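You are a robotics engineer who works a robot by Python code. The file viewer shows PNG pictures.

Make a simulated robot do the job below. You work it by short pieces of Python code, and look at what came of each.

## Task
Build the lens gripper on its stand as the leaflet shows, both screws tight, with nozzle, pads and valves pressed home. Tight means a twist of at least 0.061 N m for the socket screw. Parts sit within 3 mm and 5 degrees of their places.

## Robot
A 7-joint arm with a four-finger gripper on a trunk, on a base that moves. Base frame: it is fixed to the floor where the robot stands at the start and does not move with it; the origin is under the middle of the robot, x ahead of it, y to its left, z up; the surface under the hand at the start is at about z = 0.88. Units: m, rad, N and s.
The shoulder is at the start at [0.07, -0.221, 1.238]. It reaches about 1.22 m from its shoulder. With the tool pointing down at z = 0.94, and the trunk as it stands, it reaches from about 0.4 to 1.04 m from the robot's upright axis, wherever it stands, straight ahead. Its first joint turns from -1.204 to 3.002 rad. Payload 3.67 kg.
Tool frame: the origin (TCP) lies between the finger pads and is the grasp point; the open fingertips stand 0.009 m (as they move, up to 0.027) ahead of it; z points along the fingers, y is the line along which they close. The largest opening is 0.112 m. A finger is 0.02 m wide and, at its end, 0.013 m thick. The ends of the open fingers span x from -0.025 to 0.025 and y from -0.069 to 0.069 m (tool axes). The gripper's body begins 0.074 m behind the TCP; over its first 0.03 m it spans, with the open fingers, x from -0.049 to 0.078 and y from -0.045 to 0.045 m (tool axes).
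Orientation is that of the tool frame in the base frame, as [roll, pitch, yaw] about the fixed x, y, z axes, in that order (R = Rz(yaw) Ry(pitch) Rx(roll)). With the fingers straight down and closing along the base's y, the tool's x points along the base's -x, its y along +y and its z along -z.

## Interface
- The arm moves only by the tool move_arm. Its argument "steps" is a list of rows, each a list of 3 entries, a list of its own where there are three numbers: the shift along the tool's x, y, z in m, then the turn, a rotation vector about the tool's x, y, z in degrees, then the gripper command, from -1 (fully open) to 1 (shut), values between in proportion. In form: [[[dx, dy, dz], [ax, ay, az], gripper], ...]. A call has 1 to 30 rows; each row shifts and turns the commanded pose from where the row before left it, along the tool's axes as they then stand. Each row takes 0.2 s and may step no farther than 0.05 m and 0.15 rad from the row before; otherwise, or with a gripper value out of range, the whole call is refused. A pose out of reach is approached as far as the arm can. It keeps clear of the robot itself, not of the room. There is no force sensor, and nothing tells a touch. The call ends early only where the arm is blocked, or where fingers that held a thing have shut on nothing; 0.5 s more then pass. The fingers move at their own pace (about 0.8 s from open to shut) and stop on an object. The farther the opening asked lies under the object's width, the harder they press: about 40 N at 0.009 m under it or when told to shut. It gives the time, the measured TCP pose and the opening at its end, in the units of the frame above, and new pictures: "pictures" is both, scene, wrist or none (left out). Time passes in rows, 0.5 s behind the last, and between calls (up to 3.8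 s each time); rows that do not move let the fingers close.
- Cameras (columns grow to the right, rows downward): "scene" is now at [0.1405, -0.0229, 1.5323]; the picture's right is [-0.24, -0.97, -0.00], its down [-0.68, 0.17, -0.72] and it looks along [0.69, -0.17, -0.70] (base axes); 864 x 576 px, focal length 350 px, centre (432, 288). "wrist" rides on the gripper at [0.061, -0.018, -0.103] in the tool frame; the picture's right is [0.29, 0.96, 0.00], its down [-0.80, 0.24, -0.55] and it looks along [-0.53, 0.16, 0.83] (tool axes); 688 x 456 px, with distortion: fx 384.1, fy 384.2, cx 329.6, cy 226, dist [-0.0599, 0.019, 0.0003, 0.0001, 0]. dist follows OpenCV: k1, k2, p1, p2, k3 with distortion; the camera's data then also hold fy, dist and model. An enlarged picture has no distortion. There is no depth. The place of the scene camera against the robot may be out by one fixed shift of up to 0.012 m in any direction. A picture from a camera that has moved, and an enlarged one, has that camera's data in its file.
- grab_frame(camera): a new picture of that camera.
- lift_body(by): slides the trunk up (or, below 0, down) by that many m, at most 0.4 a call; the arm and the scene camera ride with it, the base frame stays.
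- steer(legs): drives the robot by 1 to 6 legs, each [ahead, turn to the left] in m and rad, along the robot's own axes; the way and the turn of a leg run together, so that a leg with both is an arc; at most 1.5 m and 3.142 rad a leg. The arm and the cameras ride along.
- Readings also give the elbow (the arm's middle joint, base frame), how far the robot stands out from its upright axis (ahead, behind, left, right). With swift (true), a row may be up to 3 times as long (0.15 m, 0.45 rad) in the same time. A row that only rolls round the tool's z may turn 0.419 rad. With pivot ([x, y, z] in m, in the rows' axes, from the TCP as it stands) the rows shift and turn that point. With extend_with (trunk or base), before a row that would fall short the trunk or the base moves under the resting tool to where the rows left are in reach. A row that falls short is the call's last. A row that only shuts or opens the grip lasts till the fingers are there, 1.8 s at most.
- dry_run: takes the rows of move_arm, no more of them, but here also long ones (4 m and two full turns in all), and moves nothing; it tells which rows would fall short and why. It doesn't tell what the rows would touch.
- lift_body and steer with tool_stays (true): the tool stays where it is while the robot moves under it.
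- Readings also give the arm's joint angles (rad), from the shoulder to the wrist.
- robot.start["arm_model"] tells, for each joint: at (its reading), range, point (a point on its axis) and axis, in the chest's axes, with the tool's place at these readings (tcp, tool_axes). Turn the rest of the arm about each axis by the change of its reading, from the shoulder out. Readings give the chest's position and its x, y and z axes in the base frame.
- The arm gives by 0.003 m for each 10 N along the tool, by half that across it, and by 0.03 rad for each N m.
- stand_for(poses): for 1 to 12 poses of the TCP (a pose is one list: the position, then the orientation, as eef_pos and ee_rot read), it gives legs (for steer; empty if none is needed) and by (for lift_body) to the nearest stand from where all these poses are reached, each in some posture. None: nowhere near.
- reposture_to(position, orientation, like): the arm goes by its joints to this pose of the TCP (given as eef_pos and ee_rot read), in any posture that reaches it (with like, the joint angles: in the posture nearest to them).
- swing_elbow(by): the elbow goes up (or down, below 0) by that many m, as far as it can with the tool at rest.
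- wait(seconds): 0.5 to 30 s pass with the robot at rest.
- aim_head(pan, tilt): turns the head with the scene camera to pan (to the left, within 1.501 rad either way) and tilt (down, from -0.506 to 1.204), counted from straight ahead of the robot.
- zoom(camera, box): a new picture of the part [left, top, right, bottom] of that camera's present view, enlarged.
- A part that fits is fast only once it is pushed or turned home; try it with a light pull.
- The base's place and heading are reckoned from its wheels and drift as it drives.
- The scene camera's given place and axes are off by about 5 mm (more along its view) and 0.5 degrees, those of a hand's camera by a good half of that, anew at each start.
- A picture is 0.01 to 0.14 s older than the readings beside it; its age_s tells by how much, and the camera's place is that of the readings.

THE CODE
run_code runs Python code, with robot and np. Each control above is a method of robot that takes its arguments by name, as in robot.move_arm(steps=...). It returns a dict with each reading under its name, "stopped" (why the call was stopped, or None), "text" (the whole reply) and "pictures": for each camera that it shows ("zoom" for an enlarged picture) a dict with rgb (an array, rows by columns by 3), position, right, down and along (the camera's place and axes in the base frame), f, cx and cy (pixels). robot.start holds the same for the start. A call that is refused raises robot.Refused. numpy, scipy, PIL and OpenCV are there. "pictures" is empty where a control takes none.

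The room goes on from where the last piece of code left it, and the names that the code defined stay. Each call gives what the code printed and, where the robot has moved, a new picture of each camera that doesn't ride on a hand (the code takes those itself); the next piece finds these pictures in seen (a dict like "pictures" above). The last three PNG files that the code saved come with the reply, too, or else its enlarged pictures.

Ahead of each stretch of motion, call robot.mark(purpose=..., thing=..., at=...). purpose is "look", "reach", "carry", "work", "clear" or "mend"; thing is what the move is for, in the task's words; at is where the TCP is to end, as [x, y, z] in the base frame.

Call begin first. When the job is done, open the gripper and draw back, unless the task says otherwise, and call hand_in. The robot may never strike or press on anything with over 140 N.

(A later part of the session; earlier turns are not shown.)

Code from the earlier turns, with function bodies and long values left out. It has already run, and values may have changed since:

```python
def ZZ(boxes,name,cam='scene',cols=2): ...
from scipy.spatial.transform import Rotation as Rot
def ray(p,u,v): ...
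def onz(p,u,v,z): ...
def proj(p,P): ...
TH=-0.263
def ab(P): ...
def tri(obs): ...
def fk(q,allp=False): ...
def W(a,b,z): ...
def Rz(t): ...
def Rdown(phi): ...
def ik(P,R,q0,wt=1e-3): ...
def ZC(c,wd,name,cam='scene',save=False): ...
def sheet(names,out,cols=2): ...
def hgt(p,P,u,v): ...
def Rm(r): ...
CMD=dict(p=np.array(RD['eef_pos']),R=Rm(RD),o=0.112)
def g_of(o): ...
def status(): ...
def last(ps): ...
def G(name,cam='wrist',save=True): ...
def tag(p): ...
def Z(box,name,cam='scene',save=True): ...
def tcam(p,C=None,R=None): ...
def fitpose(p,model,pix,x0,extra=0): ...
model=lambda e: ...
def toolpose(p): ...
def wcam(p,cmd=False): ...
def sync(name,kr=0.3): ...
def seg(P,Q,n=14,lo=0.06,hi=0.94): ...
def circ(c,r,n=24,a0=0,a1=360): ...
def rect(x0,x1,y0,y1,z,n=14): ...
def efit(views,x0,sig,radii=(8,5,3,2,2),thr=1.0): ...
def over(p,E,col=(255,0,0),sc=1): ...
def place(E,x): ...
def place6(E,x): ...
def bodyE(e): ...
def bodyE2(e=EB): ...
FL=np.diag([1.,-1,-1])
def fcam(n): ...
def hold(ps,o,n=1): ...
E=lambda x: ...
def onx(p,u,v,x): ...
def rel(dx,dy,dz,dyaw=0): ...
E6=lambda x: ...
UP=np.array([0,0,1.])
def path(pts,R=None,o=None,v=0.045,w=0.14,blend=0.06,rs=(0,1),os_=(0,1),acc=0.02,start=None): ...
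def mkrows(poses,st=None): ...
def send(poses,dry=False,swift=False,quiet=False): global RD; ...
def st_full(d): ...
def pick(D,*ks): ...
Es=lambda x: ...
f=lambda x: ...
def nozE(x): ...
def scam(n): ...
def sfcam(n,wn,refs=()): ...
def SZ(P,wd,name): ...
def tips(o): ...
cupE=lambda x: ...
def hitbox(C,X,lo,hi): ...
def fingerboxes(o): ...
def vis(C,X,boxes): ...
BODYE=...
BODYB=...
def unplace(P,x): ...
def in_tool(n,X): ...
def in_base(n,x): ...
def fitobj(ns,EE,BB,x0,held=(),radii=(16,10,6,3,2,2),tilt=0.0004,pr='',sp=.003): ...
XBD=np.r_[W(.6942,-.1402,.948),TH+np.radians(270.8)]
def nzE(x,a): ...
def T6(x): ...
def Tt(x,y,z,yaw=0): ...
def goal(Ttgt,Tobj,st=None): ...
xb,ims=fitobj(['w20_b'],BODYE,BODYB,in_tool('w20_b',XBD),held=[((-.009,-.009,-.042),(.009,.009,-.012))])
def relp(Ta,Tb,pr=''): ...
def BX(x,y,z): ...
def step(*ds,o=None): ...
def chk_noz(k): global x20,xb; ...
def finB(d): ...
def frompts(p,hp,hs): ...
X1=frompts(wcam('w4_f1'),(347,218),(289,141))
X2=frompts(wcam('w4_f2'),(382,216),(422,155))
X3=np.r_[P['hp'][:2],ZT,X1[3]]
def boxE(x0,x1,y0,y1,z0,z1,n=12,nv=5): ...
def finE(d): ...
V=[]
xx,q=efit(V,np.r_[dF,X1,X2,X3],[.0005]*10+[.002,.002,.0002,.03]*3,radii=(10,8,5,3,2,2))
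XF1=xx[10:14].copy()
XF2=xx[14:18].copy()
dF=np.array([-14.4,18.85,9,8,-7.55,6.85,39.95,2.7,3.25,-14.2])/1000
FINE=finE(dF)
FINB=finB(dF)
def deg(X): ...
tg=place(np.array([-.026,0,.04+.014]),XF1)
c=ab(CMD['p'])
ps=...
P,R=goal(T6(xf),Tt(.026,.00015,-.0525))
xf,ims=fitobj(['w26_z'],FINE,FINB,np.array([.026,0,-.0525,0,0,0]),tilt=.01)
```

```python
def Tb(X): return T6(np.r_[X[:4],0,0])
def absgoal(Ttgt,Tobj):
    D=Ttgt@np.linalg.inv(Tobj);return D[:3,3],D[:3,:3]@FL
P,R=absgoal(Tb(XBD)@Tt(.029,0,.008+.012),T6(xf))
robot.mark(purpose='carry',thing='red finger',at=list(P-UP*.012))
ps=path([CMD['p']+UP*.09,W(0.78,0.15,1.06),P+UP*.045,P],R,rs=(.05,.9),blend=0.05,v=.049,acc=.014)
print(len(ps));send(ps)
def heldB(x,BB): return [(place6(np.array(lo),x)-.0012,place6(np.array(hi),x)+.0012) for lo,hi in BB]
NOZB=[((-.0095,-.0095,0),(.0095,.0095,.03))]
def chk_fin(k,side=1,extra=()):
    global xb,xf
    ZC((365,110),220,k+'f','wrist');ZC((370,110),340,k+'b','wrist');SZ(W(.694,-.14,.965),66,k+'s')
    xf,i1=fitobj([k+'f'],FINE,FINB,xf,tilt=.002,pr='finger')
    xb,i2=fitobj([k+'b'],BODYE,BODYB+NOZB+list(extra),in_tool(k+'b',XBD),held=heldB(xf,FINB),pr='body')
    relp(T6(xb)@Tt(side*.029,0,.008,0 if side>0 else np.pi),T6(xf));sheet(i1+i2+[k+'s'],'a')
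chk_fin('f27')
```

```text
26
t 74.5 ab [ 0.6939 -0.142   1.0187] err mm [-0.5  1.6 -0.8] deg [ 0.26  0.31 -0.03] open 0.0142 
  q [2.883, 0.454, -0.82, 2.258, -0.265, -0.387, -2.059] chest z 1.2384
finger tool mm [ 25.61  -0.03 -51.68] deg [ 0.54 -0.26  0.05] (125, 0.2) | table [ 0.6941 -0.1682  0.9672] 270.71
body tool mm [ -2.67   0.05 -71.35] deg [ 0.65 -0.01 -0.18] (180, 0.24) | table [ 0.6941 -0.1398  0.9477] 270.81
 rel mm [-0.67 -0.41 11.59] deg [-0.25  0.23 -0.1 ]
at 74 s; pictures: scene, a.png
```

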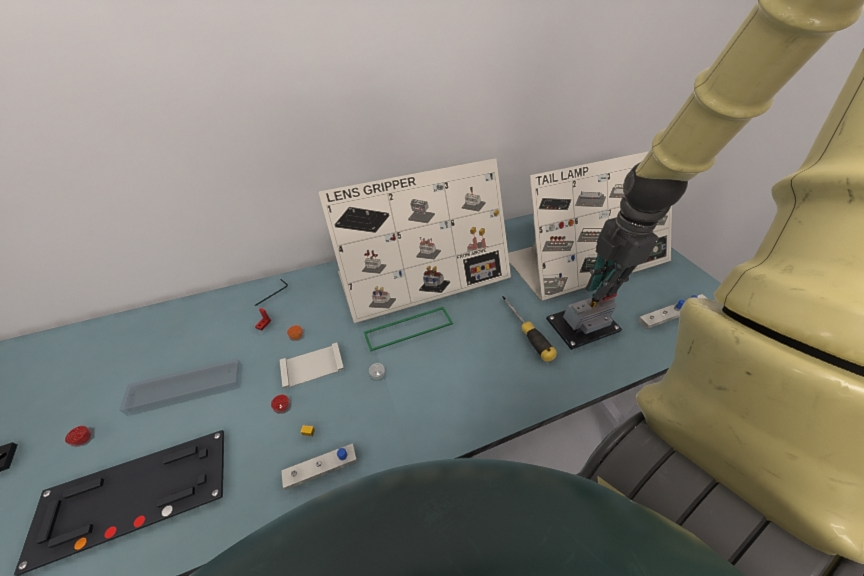

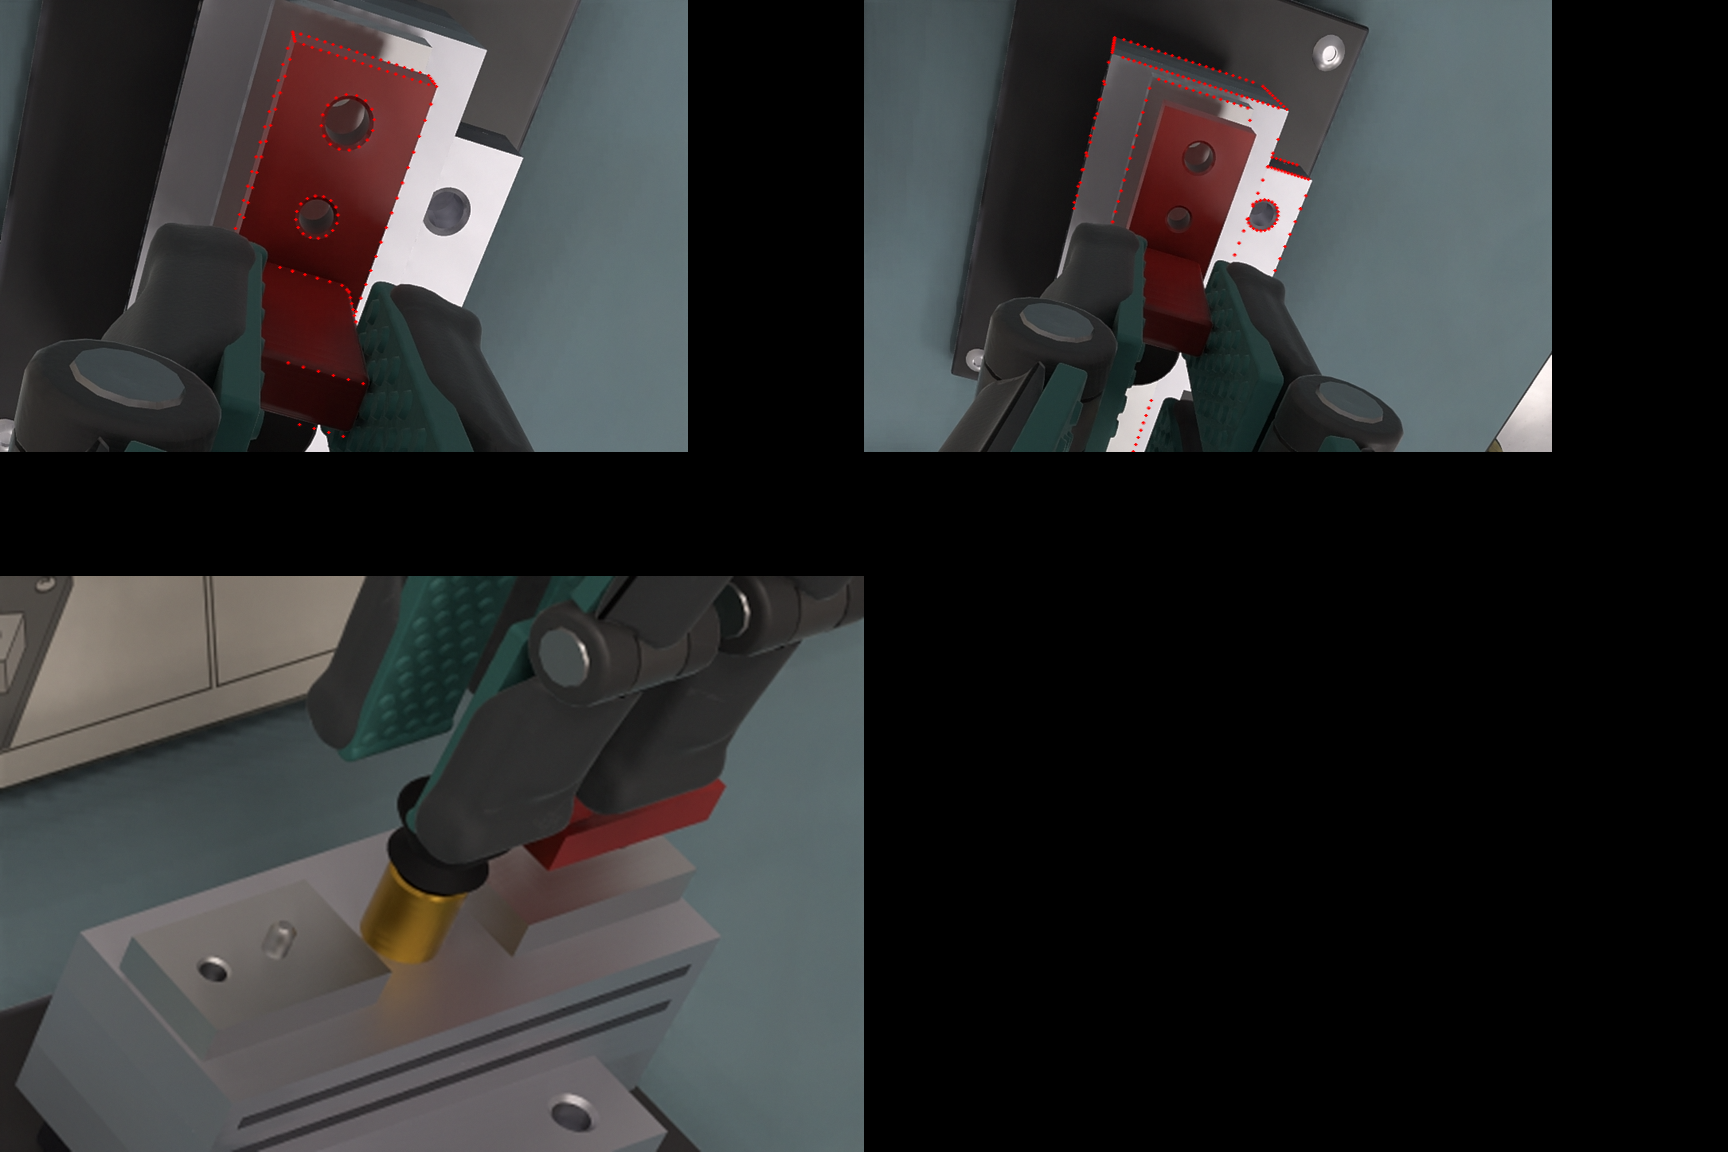

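```python
step((.7,.4,-3.5),(.7,.4,-7),(.7,.4,-10.5),(.7,.4,-13));chk_fin('f28')
```

```text
t 75.4 ab [ 0.6946 -0.1444  1.0073] err mm [-0.1 -0.1  0.8] deg [ 0.2   0.18 -0.03] open 0.0142 
  q [2.862, 0.471, -0.817, 2.257, -0.271, -0.365, -2.056] chest z 1.2382
finger tool mm [ 26.83   0.19 -48.39] deg [ 1.05 -0.25  0.11] (89, 0.51) | table [ 0.6947 -0.1713  0.9593] 271.24
body tool mm [ -3.71  -0.39 -59.9 ] deg [ 0.74 -0.08 -0.16] (145, 0.02) | table [ 0.6941 -0.1407  0.9479] 270.92
 rel mm [1.57 0.17 3.43] deg [-0.16  0.28  0.31]
at 75 s; pictures: scene, a.png
```

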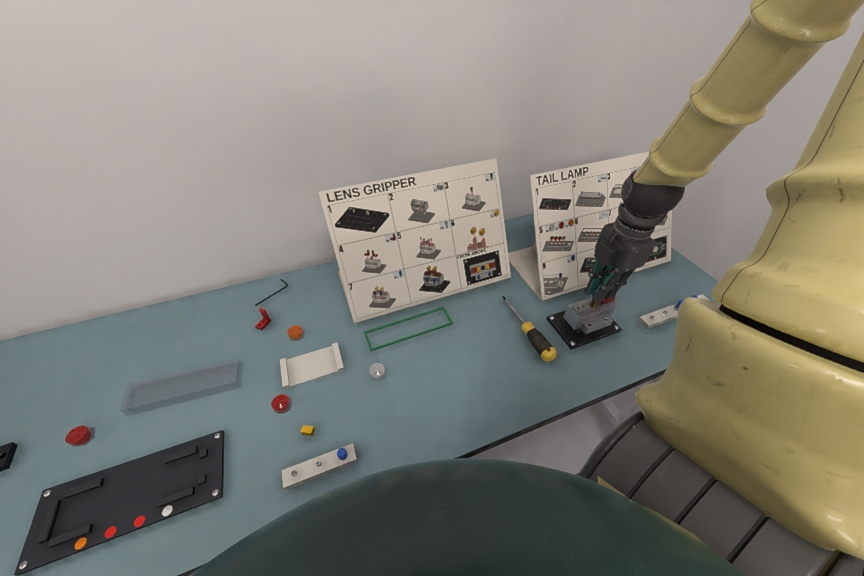

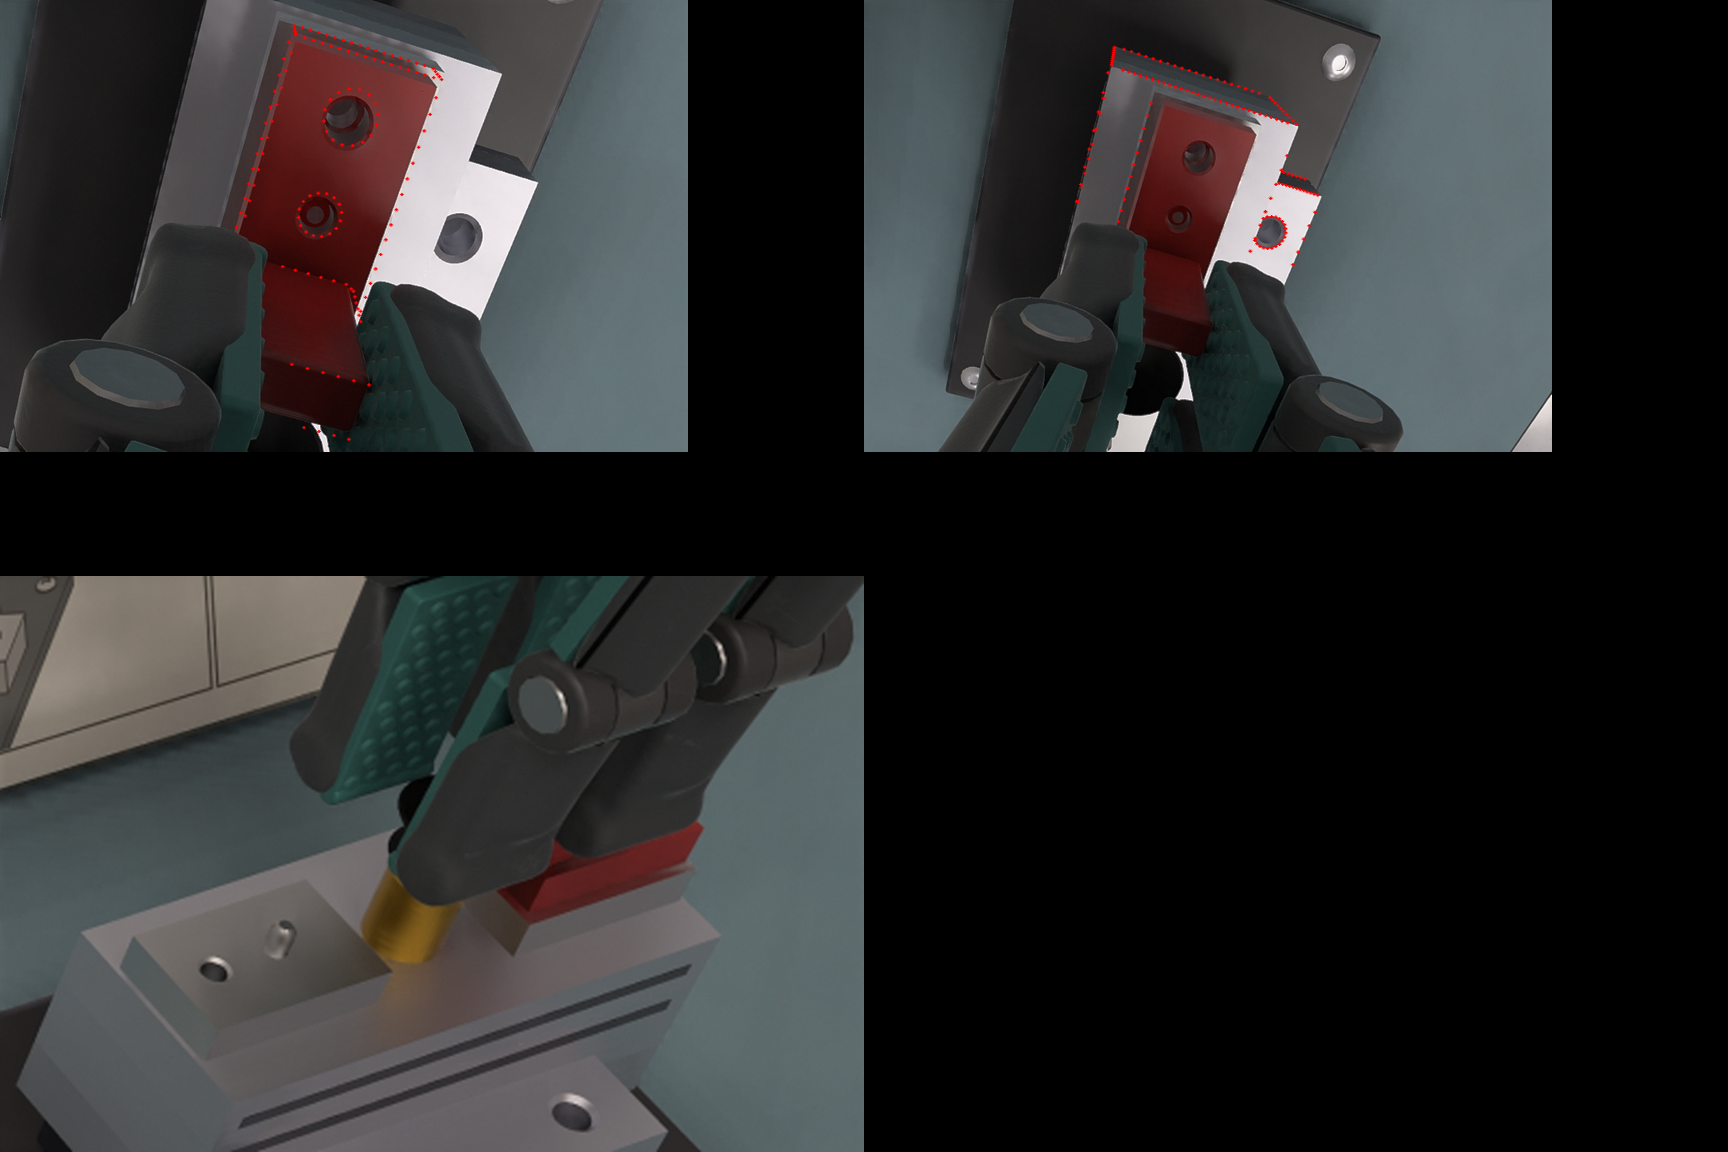

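```python
tg=place(np.array([.004,0,.04+.0125]),XF2)
robot.mark(purpose='reach',thing='red finger',at=list(tg))
ps=[(CMD['p']+UP*0.0005,CMD['R'],0.032)];ps=hold(ps,0.032,1)
c=ab(CMD['p'])
ps+=path([W(c[0],c[1],1.065),W(0.79,0.15,1.045),W(0.86,0.42,1.02),tg+UP*.07,tg+UP*.025],Rdown(deg(XF2)),0.032,start=last(ps),rs=(.04,.92),blend=0.06,v=.049)
print(len(ps));send(ps);G('w29');ZC((335,160),200,'w29_z','wrist')
xf,ims=fitobj(['w29_z'],FINE,FINB,in_tool('w29_z',XF2),radii=(20,14,8,5,3,2,2));sheet(ims,'a',1)
```

```text
25
Traceback (most recent call last):
  File "code59", line 6, in <module>
    print(len(ps));send(ps);G('w29');ZC((335,160),200,'w29_z','wrist')
                   ~~~~^^^^
  File "code30", line 12, in send
    if not t.startswith('every row is in reach'): raise RuntimeError(t)
                                                  ^^^^^^^^^^^^^^^^^^^^^
RuntimeError: would fall short: row 15 (row 15: the arm would meet the robot's body; short by 0.011 m and 0.035 rad; another posture of the arm reaches the last pose; with extend_with the robot looks for a place from which the rows are in reach)
at 75 s; pictures: scene
```

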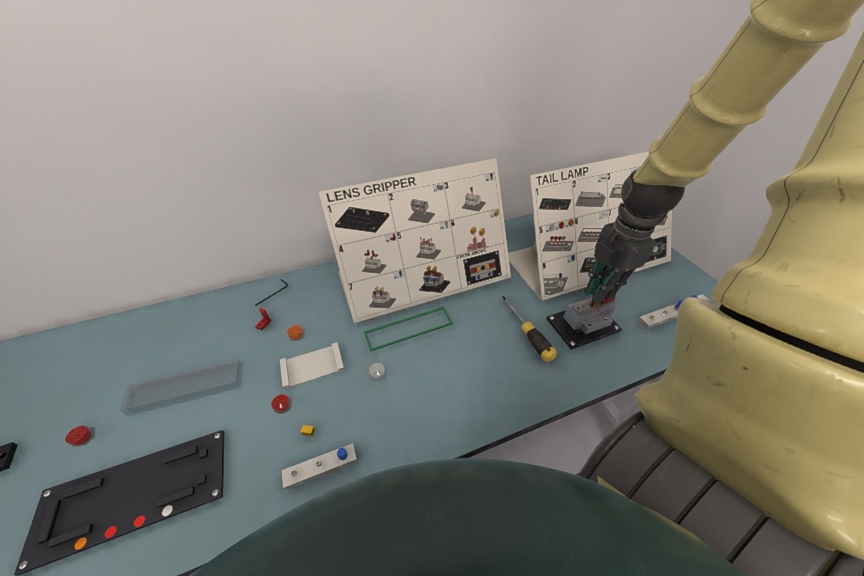

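```python
def ok(ps): return robot.dry_run(steps=mkrows(ps[:30]))['text']
def mk(a1,a2):
    ps=[(CMD['p']+UP*0.0005,CMD['R'],0.032)];ps=hold(ps,0.032,1)
    return ps+path([W(c[0],c[1],1.065),W(a1,0.15,1.045),W(a2,0.42,1.02),tg+UP*.07,tg+UP*.025],Rdown(deg(XF2)),0.032,start=last(ps),rs=(.04,.92),blend=0.06,v=.049)
for a1,a2 in[(.82,.87),(.84,.88),(.76,.84)]: print(a1,a2,ok(mk(a1,a2)))
print(ab(ps[14][0]))
```

```text
0.82 0.87 would fall short: row 16 (row 16: the arm would meet the robot's body; short by 0.031 m and 0.105 rad; another posture of the arm reaches the last pose; with extend_with the robot looks for a place from which the rows are in reach)
0.84 0.88 would fall short: row 16 (row 16: the arm would meet the robot's body; short by 0.01 m and 0.035 rad; another posture of the arm reaches the last pose; with extend_with the robot looks for a place from which the rows are in reach)
0.76 0.84 would fall short: row 16 (row 16: the arm would meet the robot's body; short by 0.042 m and 0.14 rad; another posture of the arm reaches the last pose; with extend_with the robot looks for a place from which the rows are in reach)
[0.8226 0.2756 1.0334]
at 75 s; pictures: scene
```

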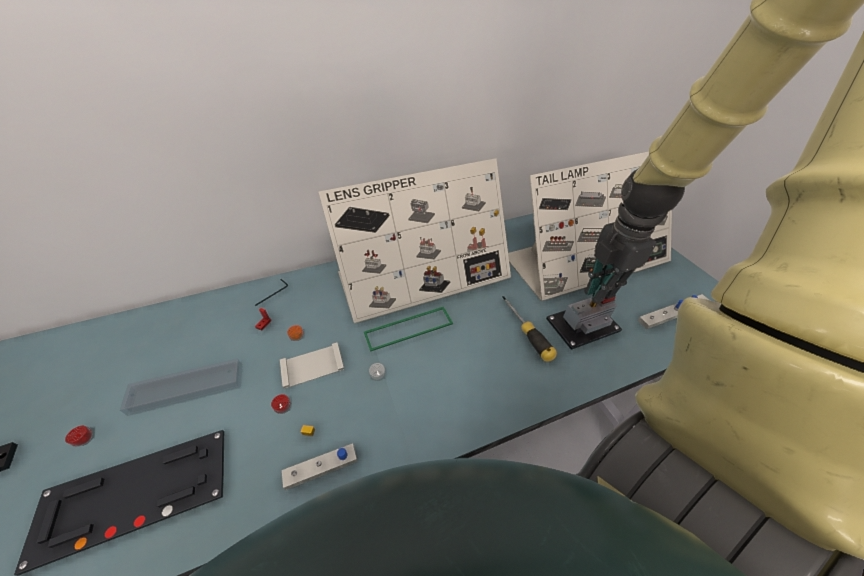

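```python
def mk(rs,z=1.045):
    ps=[(CMD['p']+UP*0.0005,CMD['R'],0.032)];ps=hold(ps,0.032,1)
    return ps+path([W(c[0],c[1],1.065),W(.80,0.15,z),W(.86,0.42,z-.02),tg+UP*.07,tg+UP*.025],Rdown(deg(XF2)),0.032,start=last(ps),rs=rs,blend=0.06,v=.049)
for rs,z in[((.04,.92),1.0),((.04,.5),1.04),((.3,.97),1.04),((.5,.97),1.04),((.3,.97),1.0)]: ps=mk(rs,z);print(rs,z,len(ps),ok(ps))
```

```text
(0.04, 0.92) 1.0 25 would fall short: row 16 (row 16: the arm would meet the robot's body; short by 0.01 m and 0.035 rad; another posture of the arm reaches the last pose; with extend_with the robot looks for a place from which the rows are in reach)
(0.04, 0.5) 1.04 32 would fall short: row 21 (row 21: the arm would meet the robot's body; short by 0.021 m and 0.122 rad; another posture of the arm reaches the last pose; with extend_with the robot looks for a place from which the rows are in reach)
(0.3, 0.97) 1.04 28 would fall short: row 18 (row 18: the arm would meet the robot's body; short by 0.018 m and 0.087 rad; another posture of the arm reaches the last pose; with extend_with the robot looks for a place from which the rows are in reach)
(0.5, 0.97) 1.04 31 would fall short: row 19 (row 19: the arm would meet the robot's body; short by 0.011 m and 0.07 rad; another posture of the arm reaches the last pose; with extend_with the robot looks for a place from which the rows are in reach)
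(0.3, 0.97) 1.0 28 would fall short: row 18 (row 18: the arm would meet the robot's body; short by 0.021 m and 0.087 rad; another posture of the arm reaches the last pose; with extend_with the robot looks for a place from which the rows are in reach)
at 75 s; pictures: scene
```

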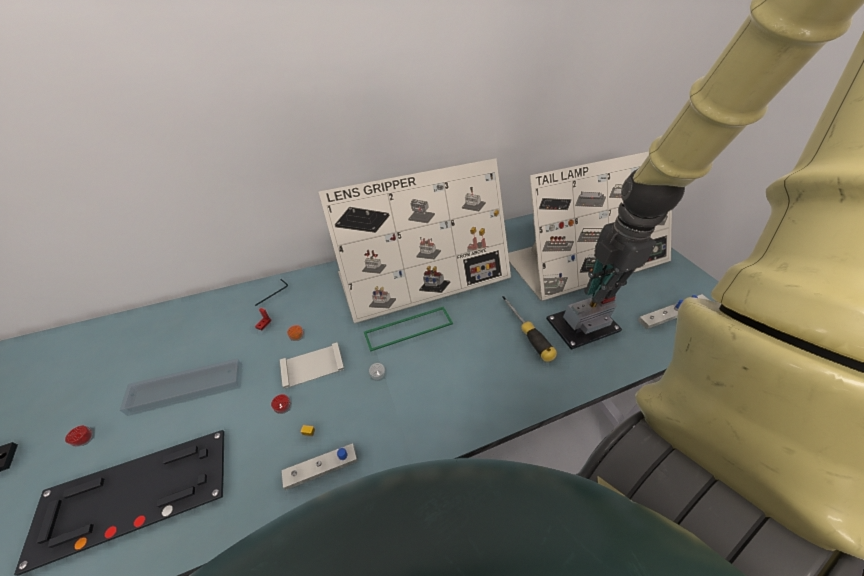

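```python
def mk(wps,phi,v=.049,rs=(.04,.92)):
    ps=[(CMD['p']+UP*0.0005,CMD['R'],0.032)];ps=hold(ps,0.032,1)
    return ps+path([W(c[0],c[1],1.065)]+wps,Rdown(phi),0.032,start=last(ps),rs=rs,blend=0.06,v=v)
t1=place(np.array([-.026,0,.054]),XF1)
for nm,ps in dict(old=mk([W(.79,.15,1.04),t1+UP*.075,t1+UP*.024],218.8),old136=mk([W(.79,.15,1.04),t1+UP*.075,t1+UP*.024],136),new218=mk([W(.79,.15,1.04),tg+UP*.07,tg+UP*.025],218.8),
    slow=mk([W(.79,.15,1.04),W(.86,0.42,1.02),tg+UP*.07,tg+UP*.025],136,v=.025),near=mk([W(.73,.15,1.0),W(.75,0.42,.99),tg+UP*.07,tg+UP*.025],136),
    low=mk([W(.78,.02,1.03),W(.83,.2,.95),W(.86,0.42,.96),tg+UP*.05,tg+UP*.025],136)).items(): print(nm,len(ps),ok(ps)[:110])
```

```text
old 26 every row is in reach
old136 26 would fall short: row 15 (row 15: the arm would meet the robot's body; short by 0.024 m and 0.07 rad; another 
new218 23 every row is in reach
slow 37 would fall short: row 23 (row 23: the arm would meet the robot's body; short by 0.026 m and 0.087 rad; another
near 25 would fall short: row 15 (row 15: the arm would meet the robot's body; short by 0.01 m and 0.035 rad; another 
low 25 would fall short: row 17 (row 17: the arm would meet the robot's body; short by 0.041 m and 0.122 rad; another
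at 75 s; pictures: scene
```

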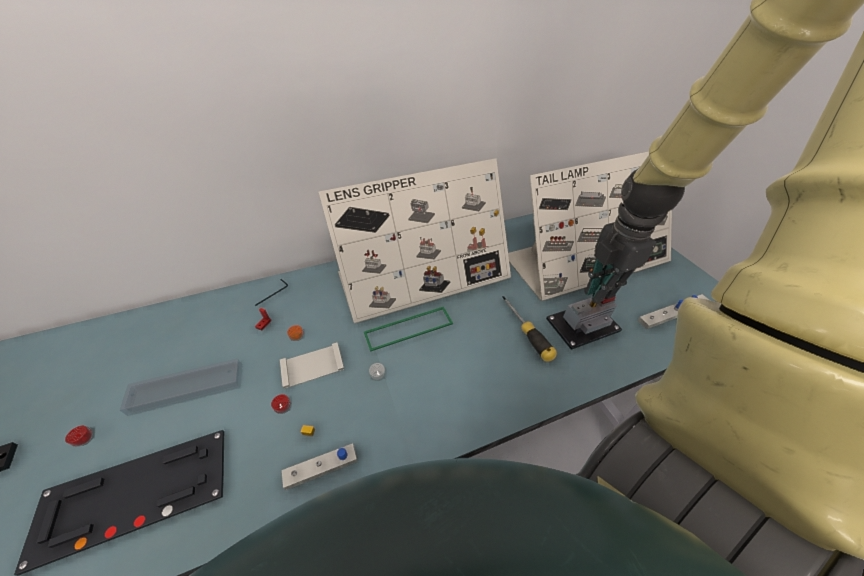

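```python
def path(pts,R=None,o=None,v=0.045,w=0.145,blend=0.06,rs=(0,1),os_=(0,1),acc=0.02,start=None):
    st=start or CMD
    P=[st['p']]+[np.array(x,float) for x in pts];R0=st['R'];R=R0 if R is None else R;o0=st['o'];o=o0 if o is None else o
    D=[P[0]]
    for i in range(1,len(P)-1):
        l1=np.linalg.norm(P[i]-P[i-1]);l2=np.linalg.norm(P[i+1]-P[i])
        s=P[i]+(P[i-1]-P[i])/l1*min(blend,l1/2);e=P[i]+(P[i+1]-P[i])/l2*min(blend,l2/2)
        D+=list(np.linspace(D[-1],s,60)[1:])+[(1-t)**2*s+2*t*(1-t)*P[i]+t*t*e for t in np.linspace(0,1,30)[1:]]
    D+=list(np.linspace(D[-1],P[-1],120)[1:]);D=np.array(D)
    ds=np.linalg.norm(np.diff(D,axis=0),axis=1)+1e-9;S=np.r_[0,np.cumsum(ds)];L=S[-1]
    rv=Rot.from_matrix(R0.T@R).as_rotvec() if np.shape(R)==(3,3) else np.array(R);ang=np.linalg.norm(rv)
    fr=np.interp(S/L,*rs) if np.ndim(rs)==2 else np.interp(S/L,rs,(0,1));fo=np.interp(S/L,os_,(0,1))
    Sm=(S[1:]+S[:-1])/2
    vv=np.minimum(v,np.sqrt(acc*(np.minimum(Sm,L-Sm)+0.002)))
    T=np.r_[0,np.cumsum(np.maximum(ds/vv,abs(np.diff(fr))*ang/w))];n=max(1,int(np.ceil(T[-1])))
    return [(np.array([np.interp(t,T,D[:,j]) for j in range(3)]),R0@Rot.from_rotvec(rv*np.interp(t,T,fr)).as_matrix(),o0+(o-o0)*np.interp(t,T,fo)) for t in np.linspace(0,T[-1],n+1)[1:]]
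def mk(rs):
    ps=[(CMD['p']+UP*0.0005,CMD['R'],0.032)];ps=hold(ps,0.032,1)
    return ps+path([W(c[0],c[1],1.065),W(.79,0.15,1.04),W(.86,0.42,1.02),tg+UP*.075,tg+UP*.025],Rdown(deg(XF2)),0.032,start=last(ps),rs=rs,blend=0.06,v=.049)
good=[]
for rs in[((.04,.68,1),(0,.3,1)),((.04,.4,.68,1),(0,.5,.55,1)),((.04,.35,.68,1),(0,.35,.42,1)),((.04,.45,.68,1),(0,.6,.6,1)),((.04,.68,1),(0,.4,1))]:
    ps=mk(rs);t=ok(ps);print(rs,len(ps),t[:90])
    if t.startswith('every') and len(ps)<=30: good.append(ps)
if good:
    send(min(good,key=len));G('w29');ZC((335,160),200,'w29_z','wrist')
    xf,ims=fitobj(['w29_z'],FINE,FINB,in_tool('w29_z',XF2),radii=(20,14,8,5,3,2,2));sheet(ims,'a',1)
```

```text
((0.04, 0.68, 1), (0, 0.3, 1)) 28 would fall short: row 17 (row 17: the arm would meet the robot's body; short by 0.008 m an
((0.04, 0.4, 0.68, 1), (0, 0.5, 0.55, 1)) 26 would fall short: row 18 (row 18: the arm would meet the robot's body; short by 0.029 m an
((0.04, 0.35, 0.68, 1), (0, 0.35, 0.42, 1)) 26 would fall short: row 16 (row 16: the arm would meet the robot's body; short by 0.011 m an
((0.04, 0.45, 0.68, 1), (0, 0.6, 0.6, 1)) 26 would fall short: row 19 (row 19: the arm would meet the robot's body; short by 0.02 m and
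((0.04, 0.68, 1), (0, 0.4, 1)) 26 would fall short: row 17 (row 17: the arm would meet the robot's body; short by 0.027 m an
at 75 s; pictures: scene
```

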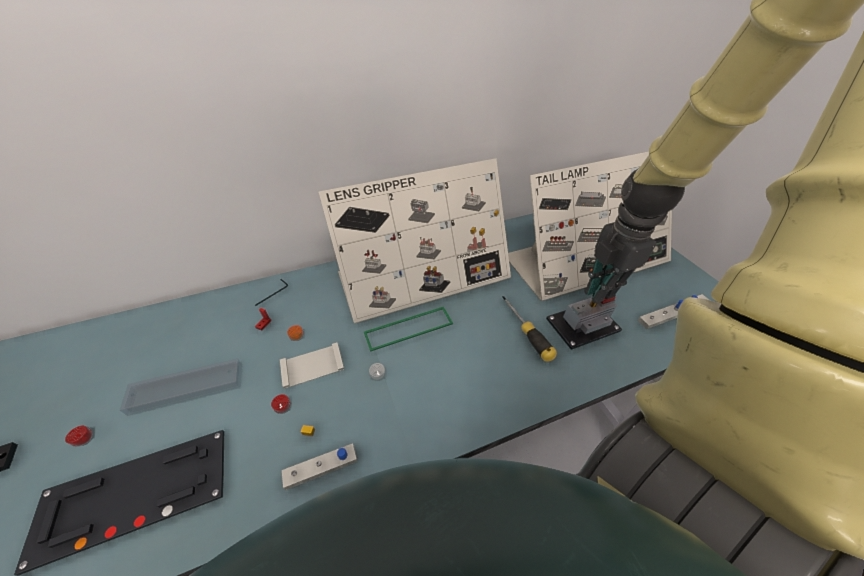

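```python
import time
rng=np.random.default_rng(0)
def mk(a1,z1,phi,rs,end=True):
    ps=[(CMD['p']+UP*0.0005,CMD['R'],0.032)];ps=hold(ps,0.032,1)
    return ps+path([W(c[0],c[1],1.065),W(a1,0.15,z1),tg+UP*.07,tg+UP*.025],Rdown(phi),0.032,start=last(ps),rs=rs,blend=0.06,v=.049)
t0=time.time()
for phi in(270,240,218,200,180,160,136):
    print(phi,[ok(mk(a1,z1,phi,(.04,.92)))[:24] for a1,z1 in[(.79,1.04),(.75,1.04),(.79,1.09)]])
ps=mk(.79,1.04,218.8,(.04,.92))
print([ok(ps[:k])[:24] for k in range(14,22)],time.time()-t0)
```

```text
270 ['every row is in reach', 'every row is in reach', 'every row is in reach']
240 ['every row is in reach', 'every row is in reach', 'every row is in reach']
218 ['every row is in reach', 'every row is in reach', 'every row is in reach']
200 ['every row is in reach', 'would fall short: row 17', 'every row is in reach']
180 ['would fall short: row 16', 'would fall short: row 16', 'would fall short: row 17']
160 ['would fall short: row 15', 'would fall short: row 15', 'would fall short: row 15']
136 ['would fall short: row 15', 'would fall short: row 15', 'would fall short: row 16']
['every row is in reach', 'every row is in reach', 'every row is in reach', 'every row is in reach', 'every row is in reach', 'every row is in reach', 'every row is in reach', 'every row is in reach'] 9.366828441619873
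at 75 s; pictures: scene
```

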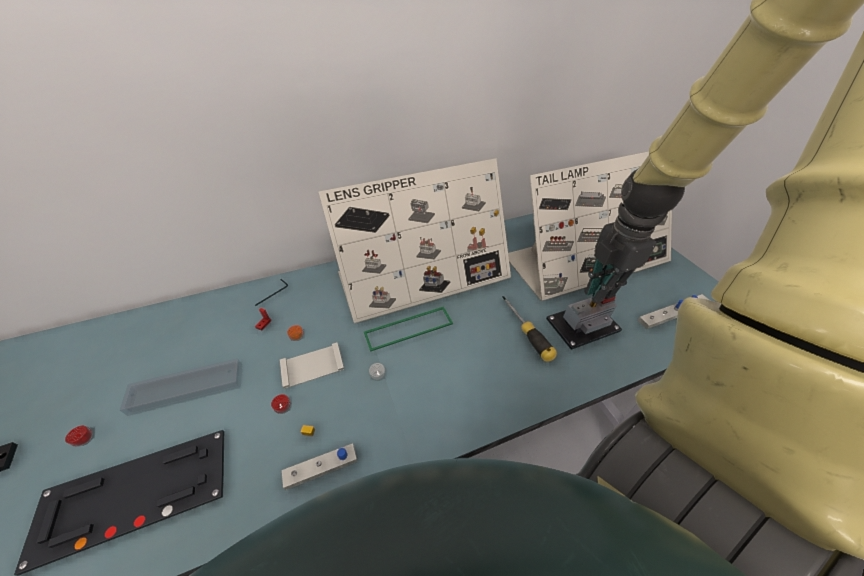

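```python
good=[]
for rs in[((.04,.68,1),(0,.3,1)),((.04,.68,1),(0,.2,1)),((.04,.75,1),(0,.3,1)),((.04,.8,1),(0,.33,1)),((.04,.6,1),(0,.1,1))]:
    ps=mk(.79,1.05,deg(XF2),rs);t=ok(ps);print(rs,len(ps),t[:90])
    if t.startswith('every') and len(ps)<=30: good.append(ps)
if good:
    send(min(good,key=len));G('w29');ZC((335,160),200,'w29_z','wrist')
    xf,ims=fitobj(['w29_z'],FINE,FINB,in_tool('w29_z',XF2),radii=(20,14,8,5,3,2,2));sheet(ims,'a',1)
```

```text
((0.04, 0.68, 1), (0, 0.3, 1)) 28 would fall short: row 20 (row 20: the arm would meet the robot's body; short by 0.016 m an
((0.04, 0.68, 1), (0, 0.2, 1)) 29 every row is in reach
((0.04, 0.75, 1), (0, 0.3, 1)) 29 every row is in reach
((0.04, 0.8, 1), (0, 0.33, 1)) 29 every row is in reach
((0.04, 0.6, 1), (0, 0.1, 1)) 30 every row is in reach
t 81.9 ab [0.9608 0.558  0.9545] err mm [ 0.1 -0.1 -0.5] deg [-0.15  0.06 -0.08] open 0.0319 
  q [2.297, -0.265, 0.236, 1.635, -0.009, -0.634, 1.3] chest z 1.2378
 tool mm [ -3.27   0.57 -78.53] deg [-0.28 -0.18  0.02] (189, 0.45) | table [0.9623 0.555  0.8765] 135.84
at 82 s; pictures: scene, w29.png, a.png
```

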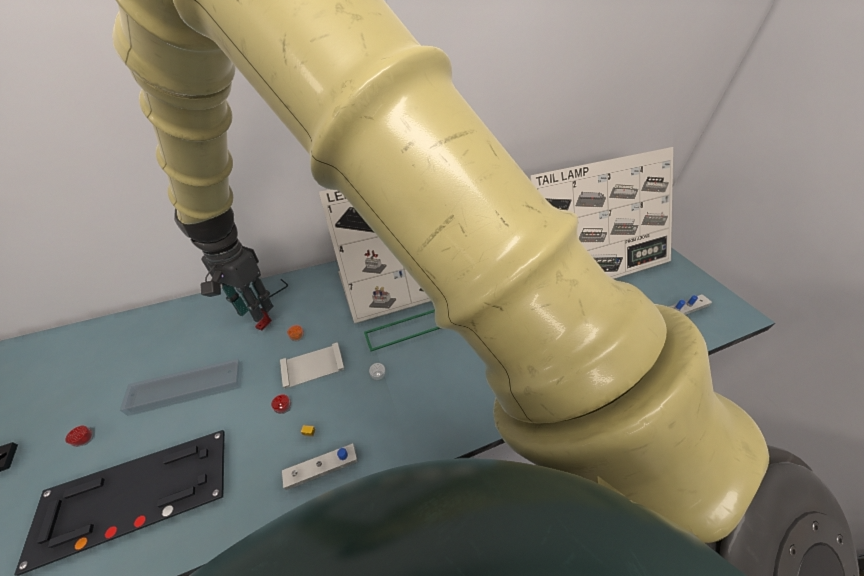

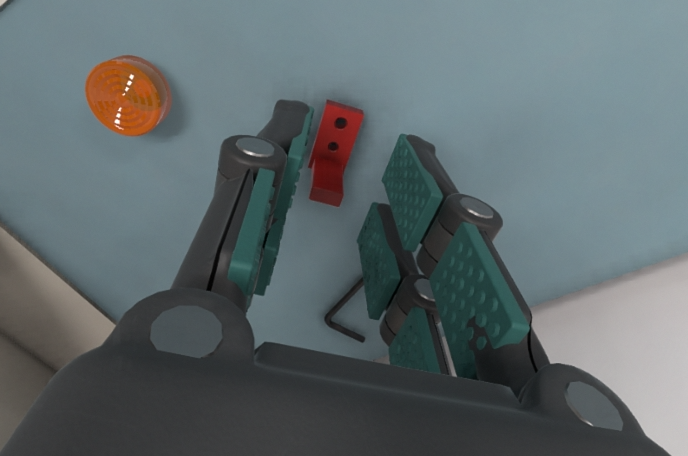

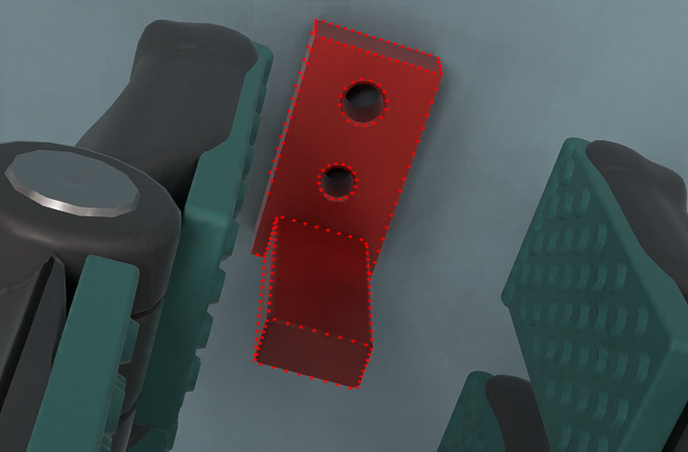

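```python
P,R=goal(T6(xf),Tt(-.0025,.00015,-.0535))
send(hold(path([P],R,0.024,v=.02),0.,2))
ZC((345,175),200,'w30_z','wrist')
xf,ims=fitobj(['w30_z'],FINE,FINB,np.array([-.0025,0,-.053,0,0,0]),tilt=.003,radii=(8,6,3,2,2));SZ(XF2[:3]+UP*.03,66,'s30');sheet(ims+[over(sfcam('s30','w30_z'),place6(FINE,xf))],'a')
```

```text
t 83.6 ab [0.961  0.5577 0.9291] err mm [ 0.2  0.6 -0.9] deg [0.23 0.2  0.31] open 0.0139 
  q [2.258, -0.269, 0.225, 1.632, -0.007, -0.595, 1.295] chest z 1.2377
 tool mm [ -2.9   -0.47 -53.57] deg [ 0.53 -0.03  0.04] (59, 0.21) | table [0.9627 0.5561 0.876 ] 136.73
at 84 s; pictures: scene, a.png
```

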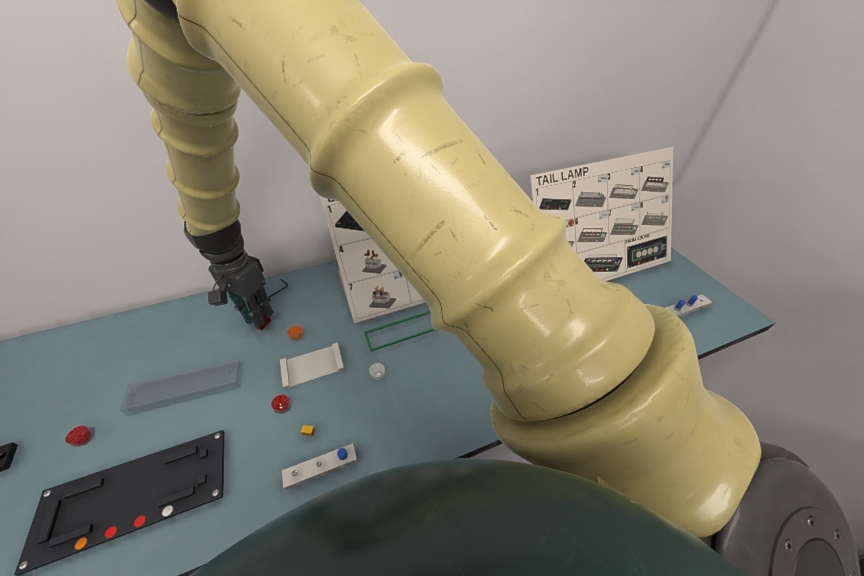

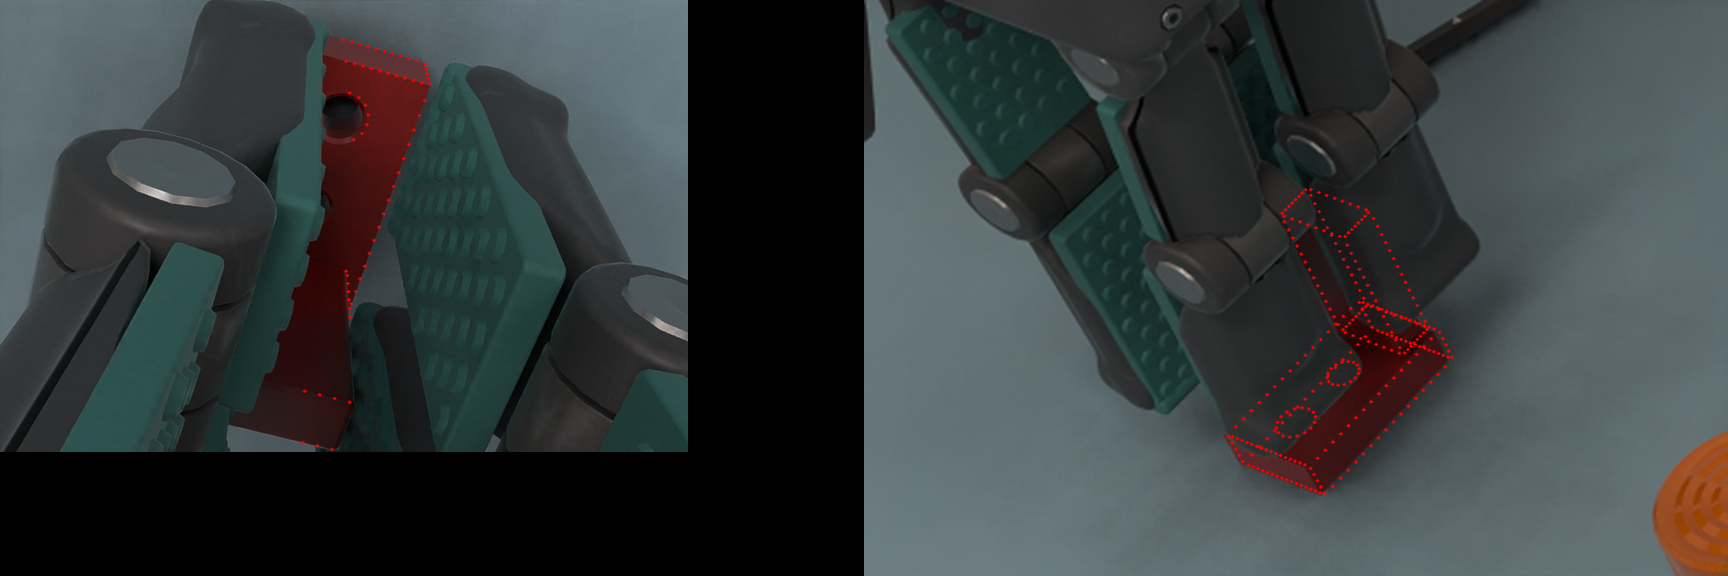

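```python
xf=np.array([-.0026,-.0003,-.0528,np.radians(.45),0,0]);XF_H=xf.copy()
P,R=absgoal(Tb(XBD)@Tt(-.029,0,.008+.012,np.pi),T6(xf))
robot.mark(purpose='carry',thing='red finger',at=list(P-UP*.012))
ps=path([CMD['p']+UP*.09,W(0.78,0.15,1.06),P+UP*.04,P],R,rs=(.05,.9),blend=0.05,v=.049,acc=.014)
print(len(ps));send(ps)
F1B=[((.0145,-.009,.008),(.048,.009,.016)),((.0145,-.007,.008),(.0215,.007,.048))]
def chk_fin(k,side=1,extra=()):
    global xb
    ZC((345,175),200,k+'f','wrist');ZC((340,110),340,k+'b','wrist');SZ(W(.694,-.14,.965),66,k+'s')
    x_,i1=fitobj([k+'f'],FINE,FINB,xf,tilt=.001,pr='finger',radii=(4,3,2,2),sp=.0003)
    xb,i2=fitobj([k+'b'],BODYE,BODYB+NOZB+list(extra),in_tool(k+'b',XBD),held=heldB(xf,FINB),pr='body')
    relp(T6(xb)@Tt(side*.029,0,.008,0 if side>0 else np.pi),T6(xf));sheet(i1+i2+[k+'s'],'a')
chk_fin('f31',-1,F1B)
```

```text
23
t 88.8 ab [ 0.6928 -0.1103  1.0195] err mm [-0.7 -1.7 -1.3] deg [0.23 0.09 0.18] open 0.0139 
  q [2.852, 0.403, -0.78, 2.309, -0.19, -0.356, 1.058] chest z 1.2382
finger tool mm [ -2.66  -0.26 -52.56] deg [ 0.61 -0.   -0.01] (59, 0.06) | table [ 0.6929 -0.1123  0.9675] 91.22
body tool mm [-31.08  -1.39 -71.54] deg [-179.63   -0.12    0.26] (136, 0.02) | table [ 0.6943 -0.1407  0.9484] 270.98
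 rel mm [-0.6   0.87 10.87] deg [ 0.12 -0.26  0.08]
at 89 s; pictures: scene, a.png
```

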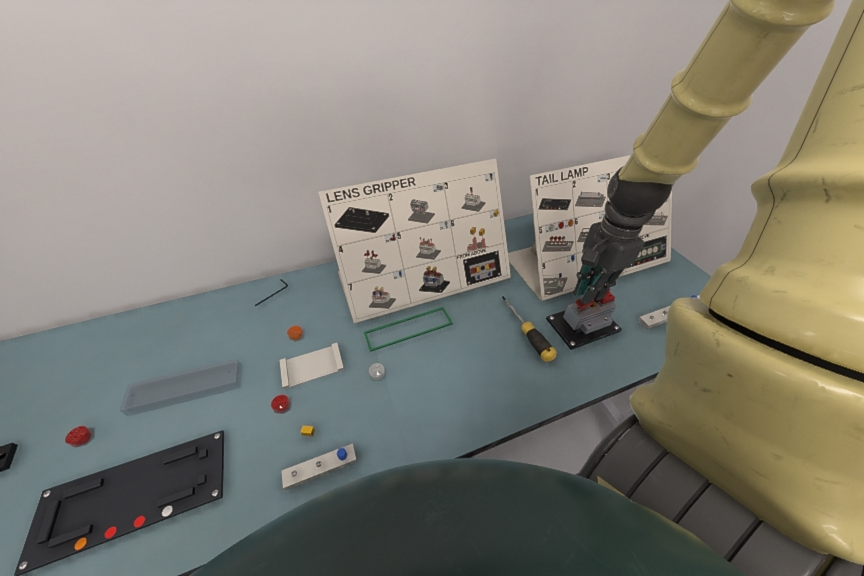

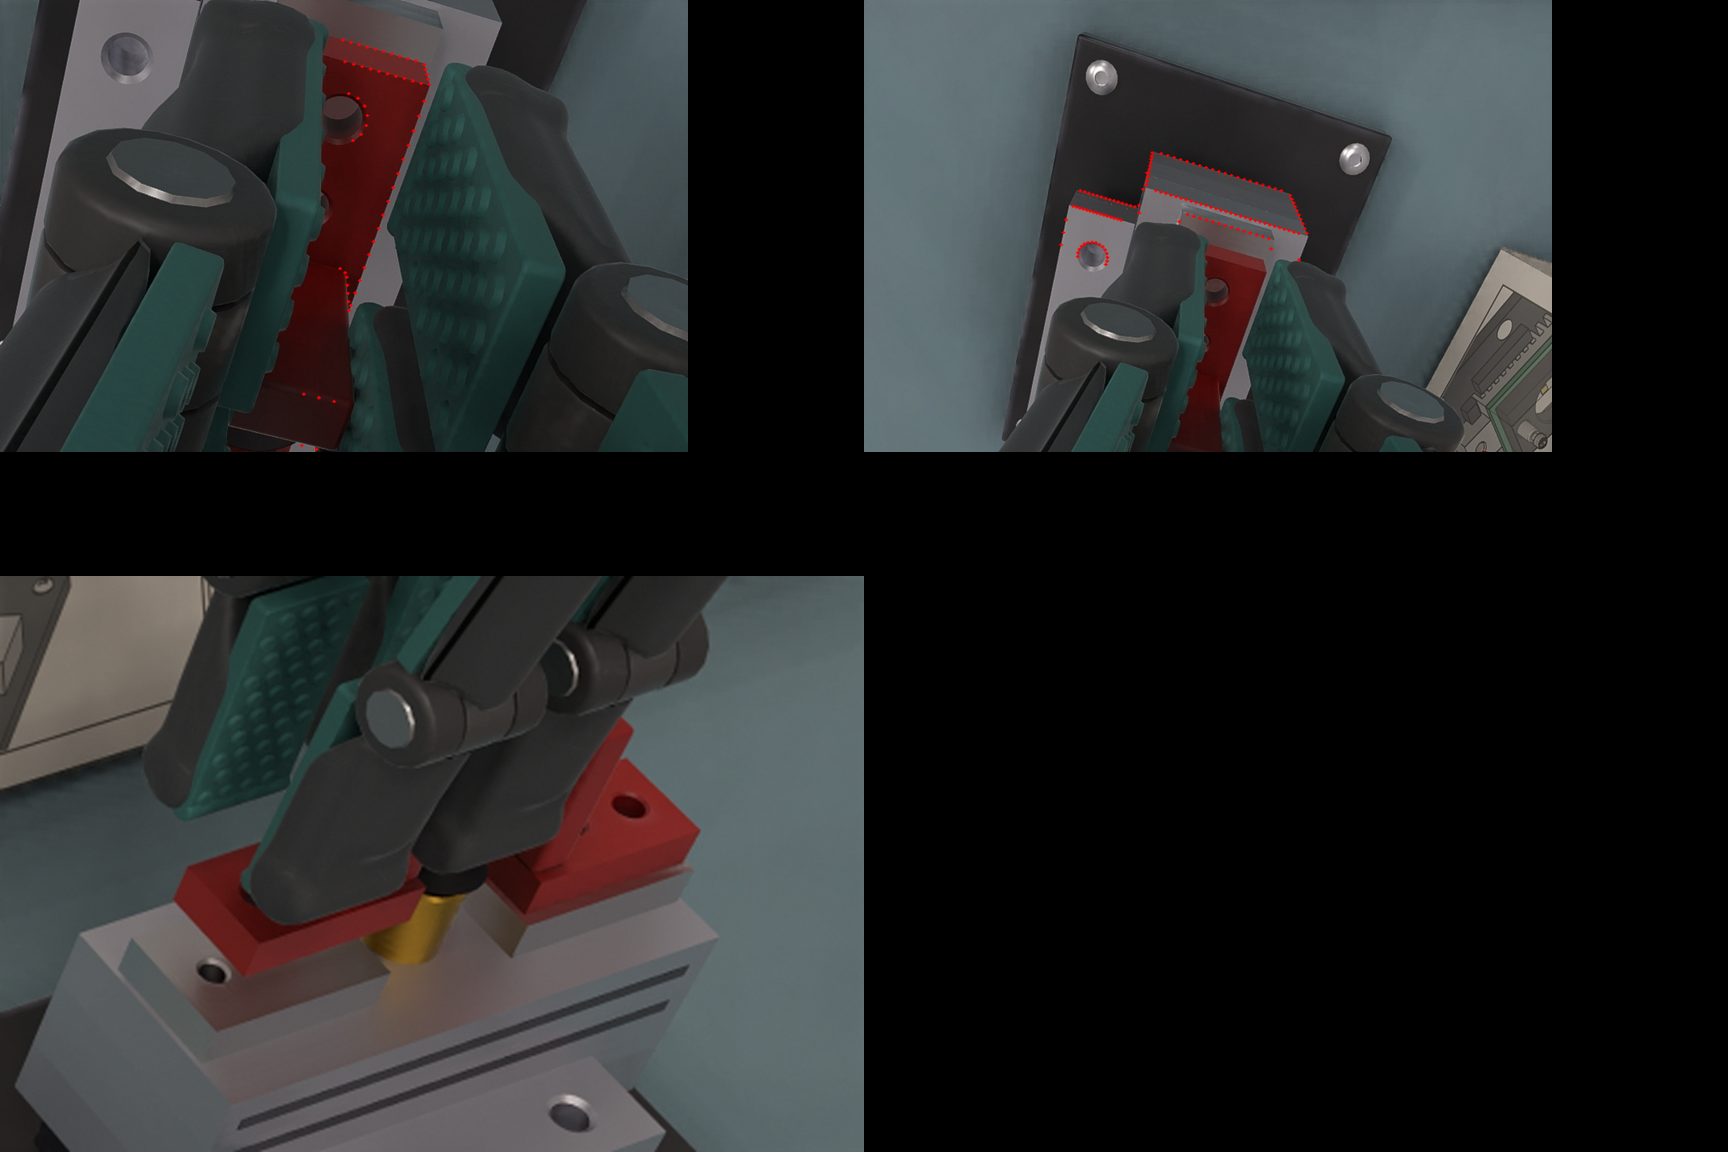

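```python
step((-.6,.87,-3),(-.6,.87,-6),(-.6,.87,-9.5),(-.6,.87,-12.3));chk_fin('f32',-1,F1B)
```

```text
t 89.9 ab [ 0.6931 -0.1086  1.0088] err mm [-1.3 -0.6  0.3] deg [0.23 0.21 0.18] open 0.0139 
  q [2.829, 0.415, -0.771, 2.306, -0.188, -0.335, 1.059] chest z 1.2382
finger tool mm [ -2.66  -0.25 -52.56] deg [ 0.59 -0.   -0.01] (59, 0.05) | table [ 0.6935 -0.1112  0.9567] 91.17
body tool mm [-31.64   0.22 -61.6 ] deg [-179.98   -0.2     0.2 ] (114, 0.01) | table [ 0.6933 -0.1401  0.9476] 270.59
 rel mm [ 0.01 -0.56  0.9 ] deg [ 0.2  -0.2   0.43]
at 90 s; pictures: scene, a.png
```

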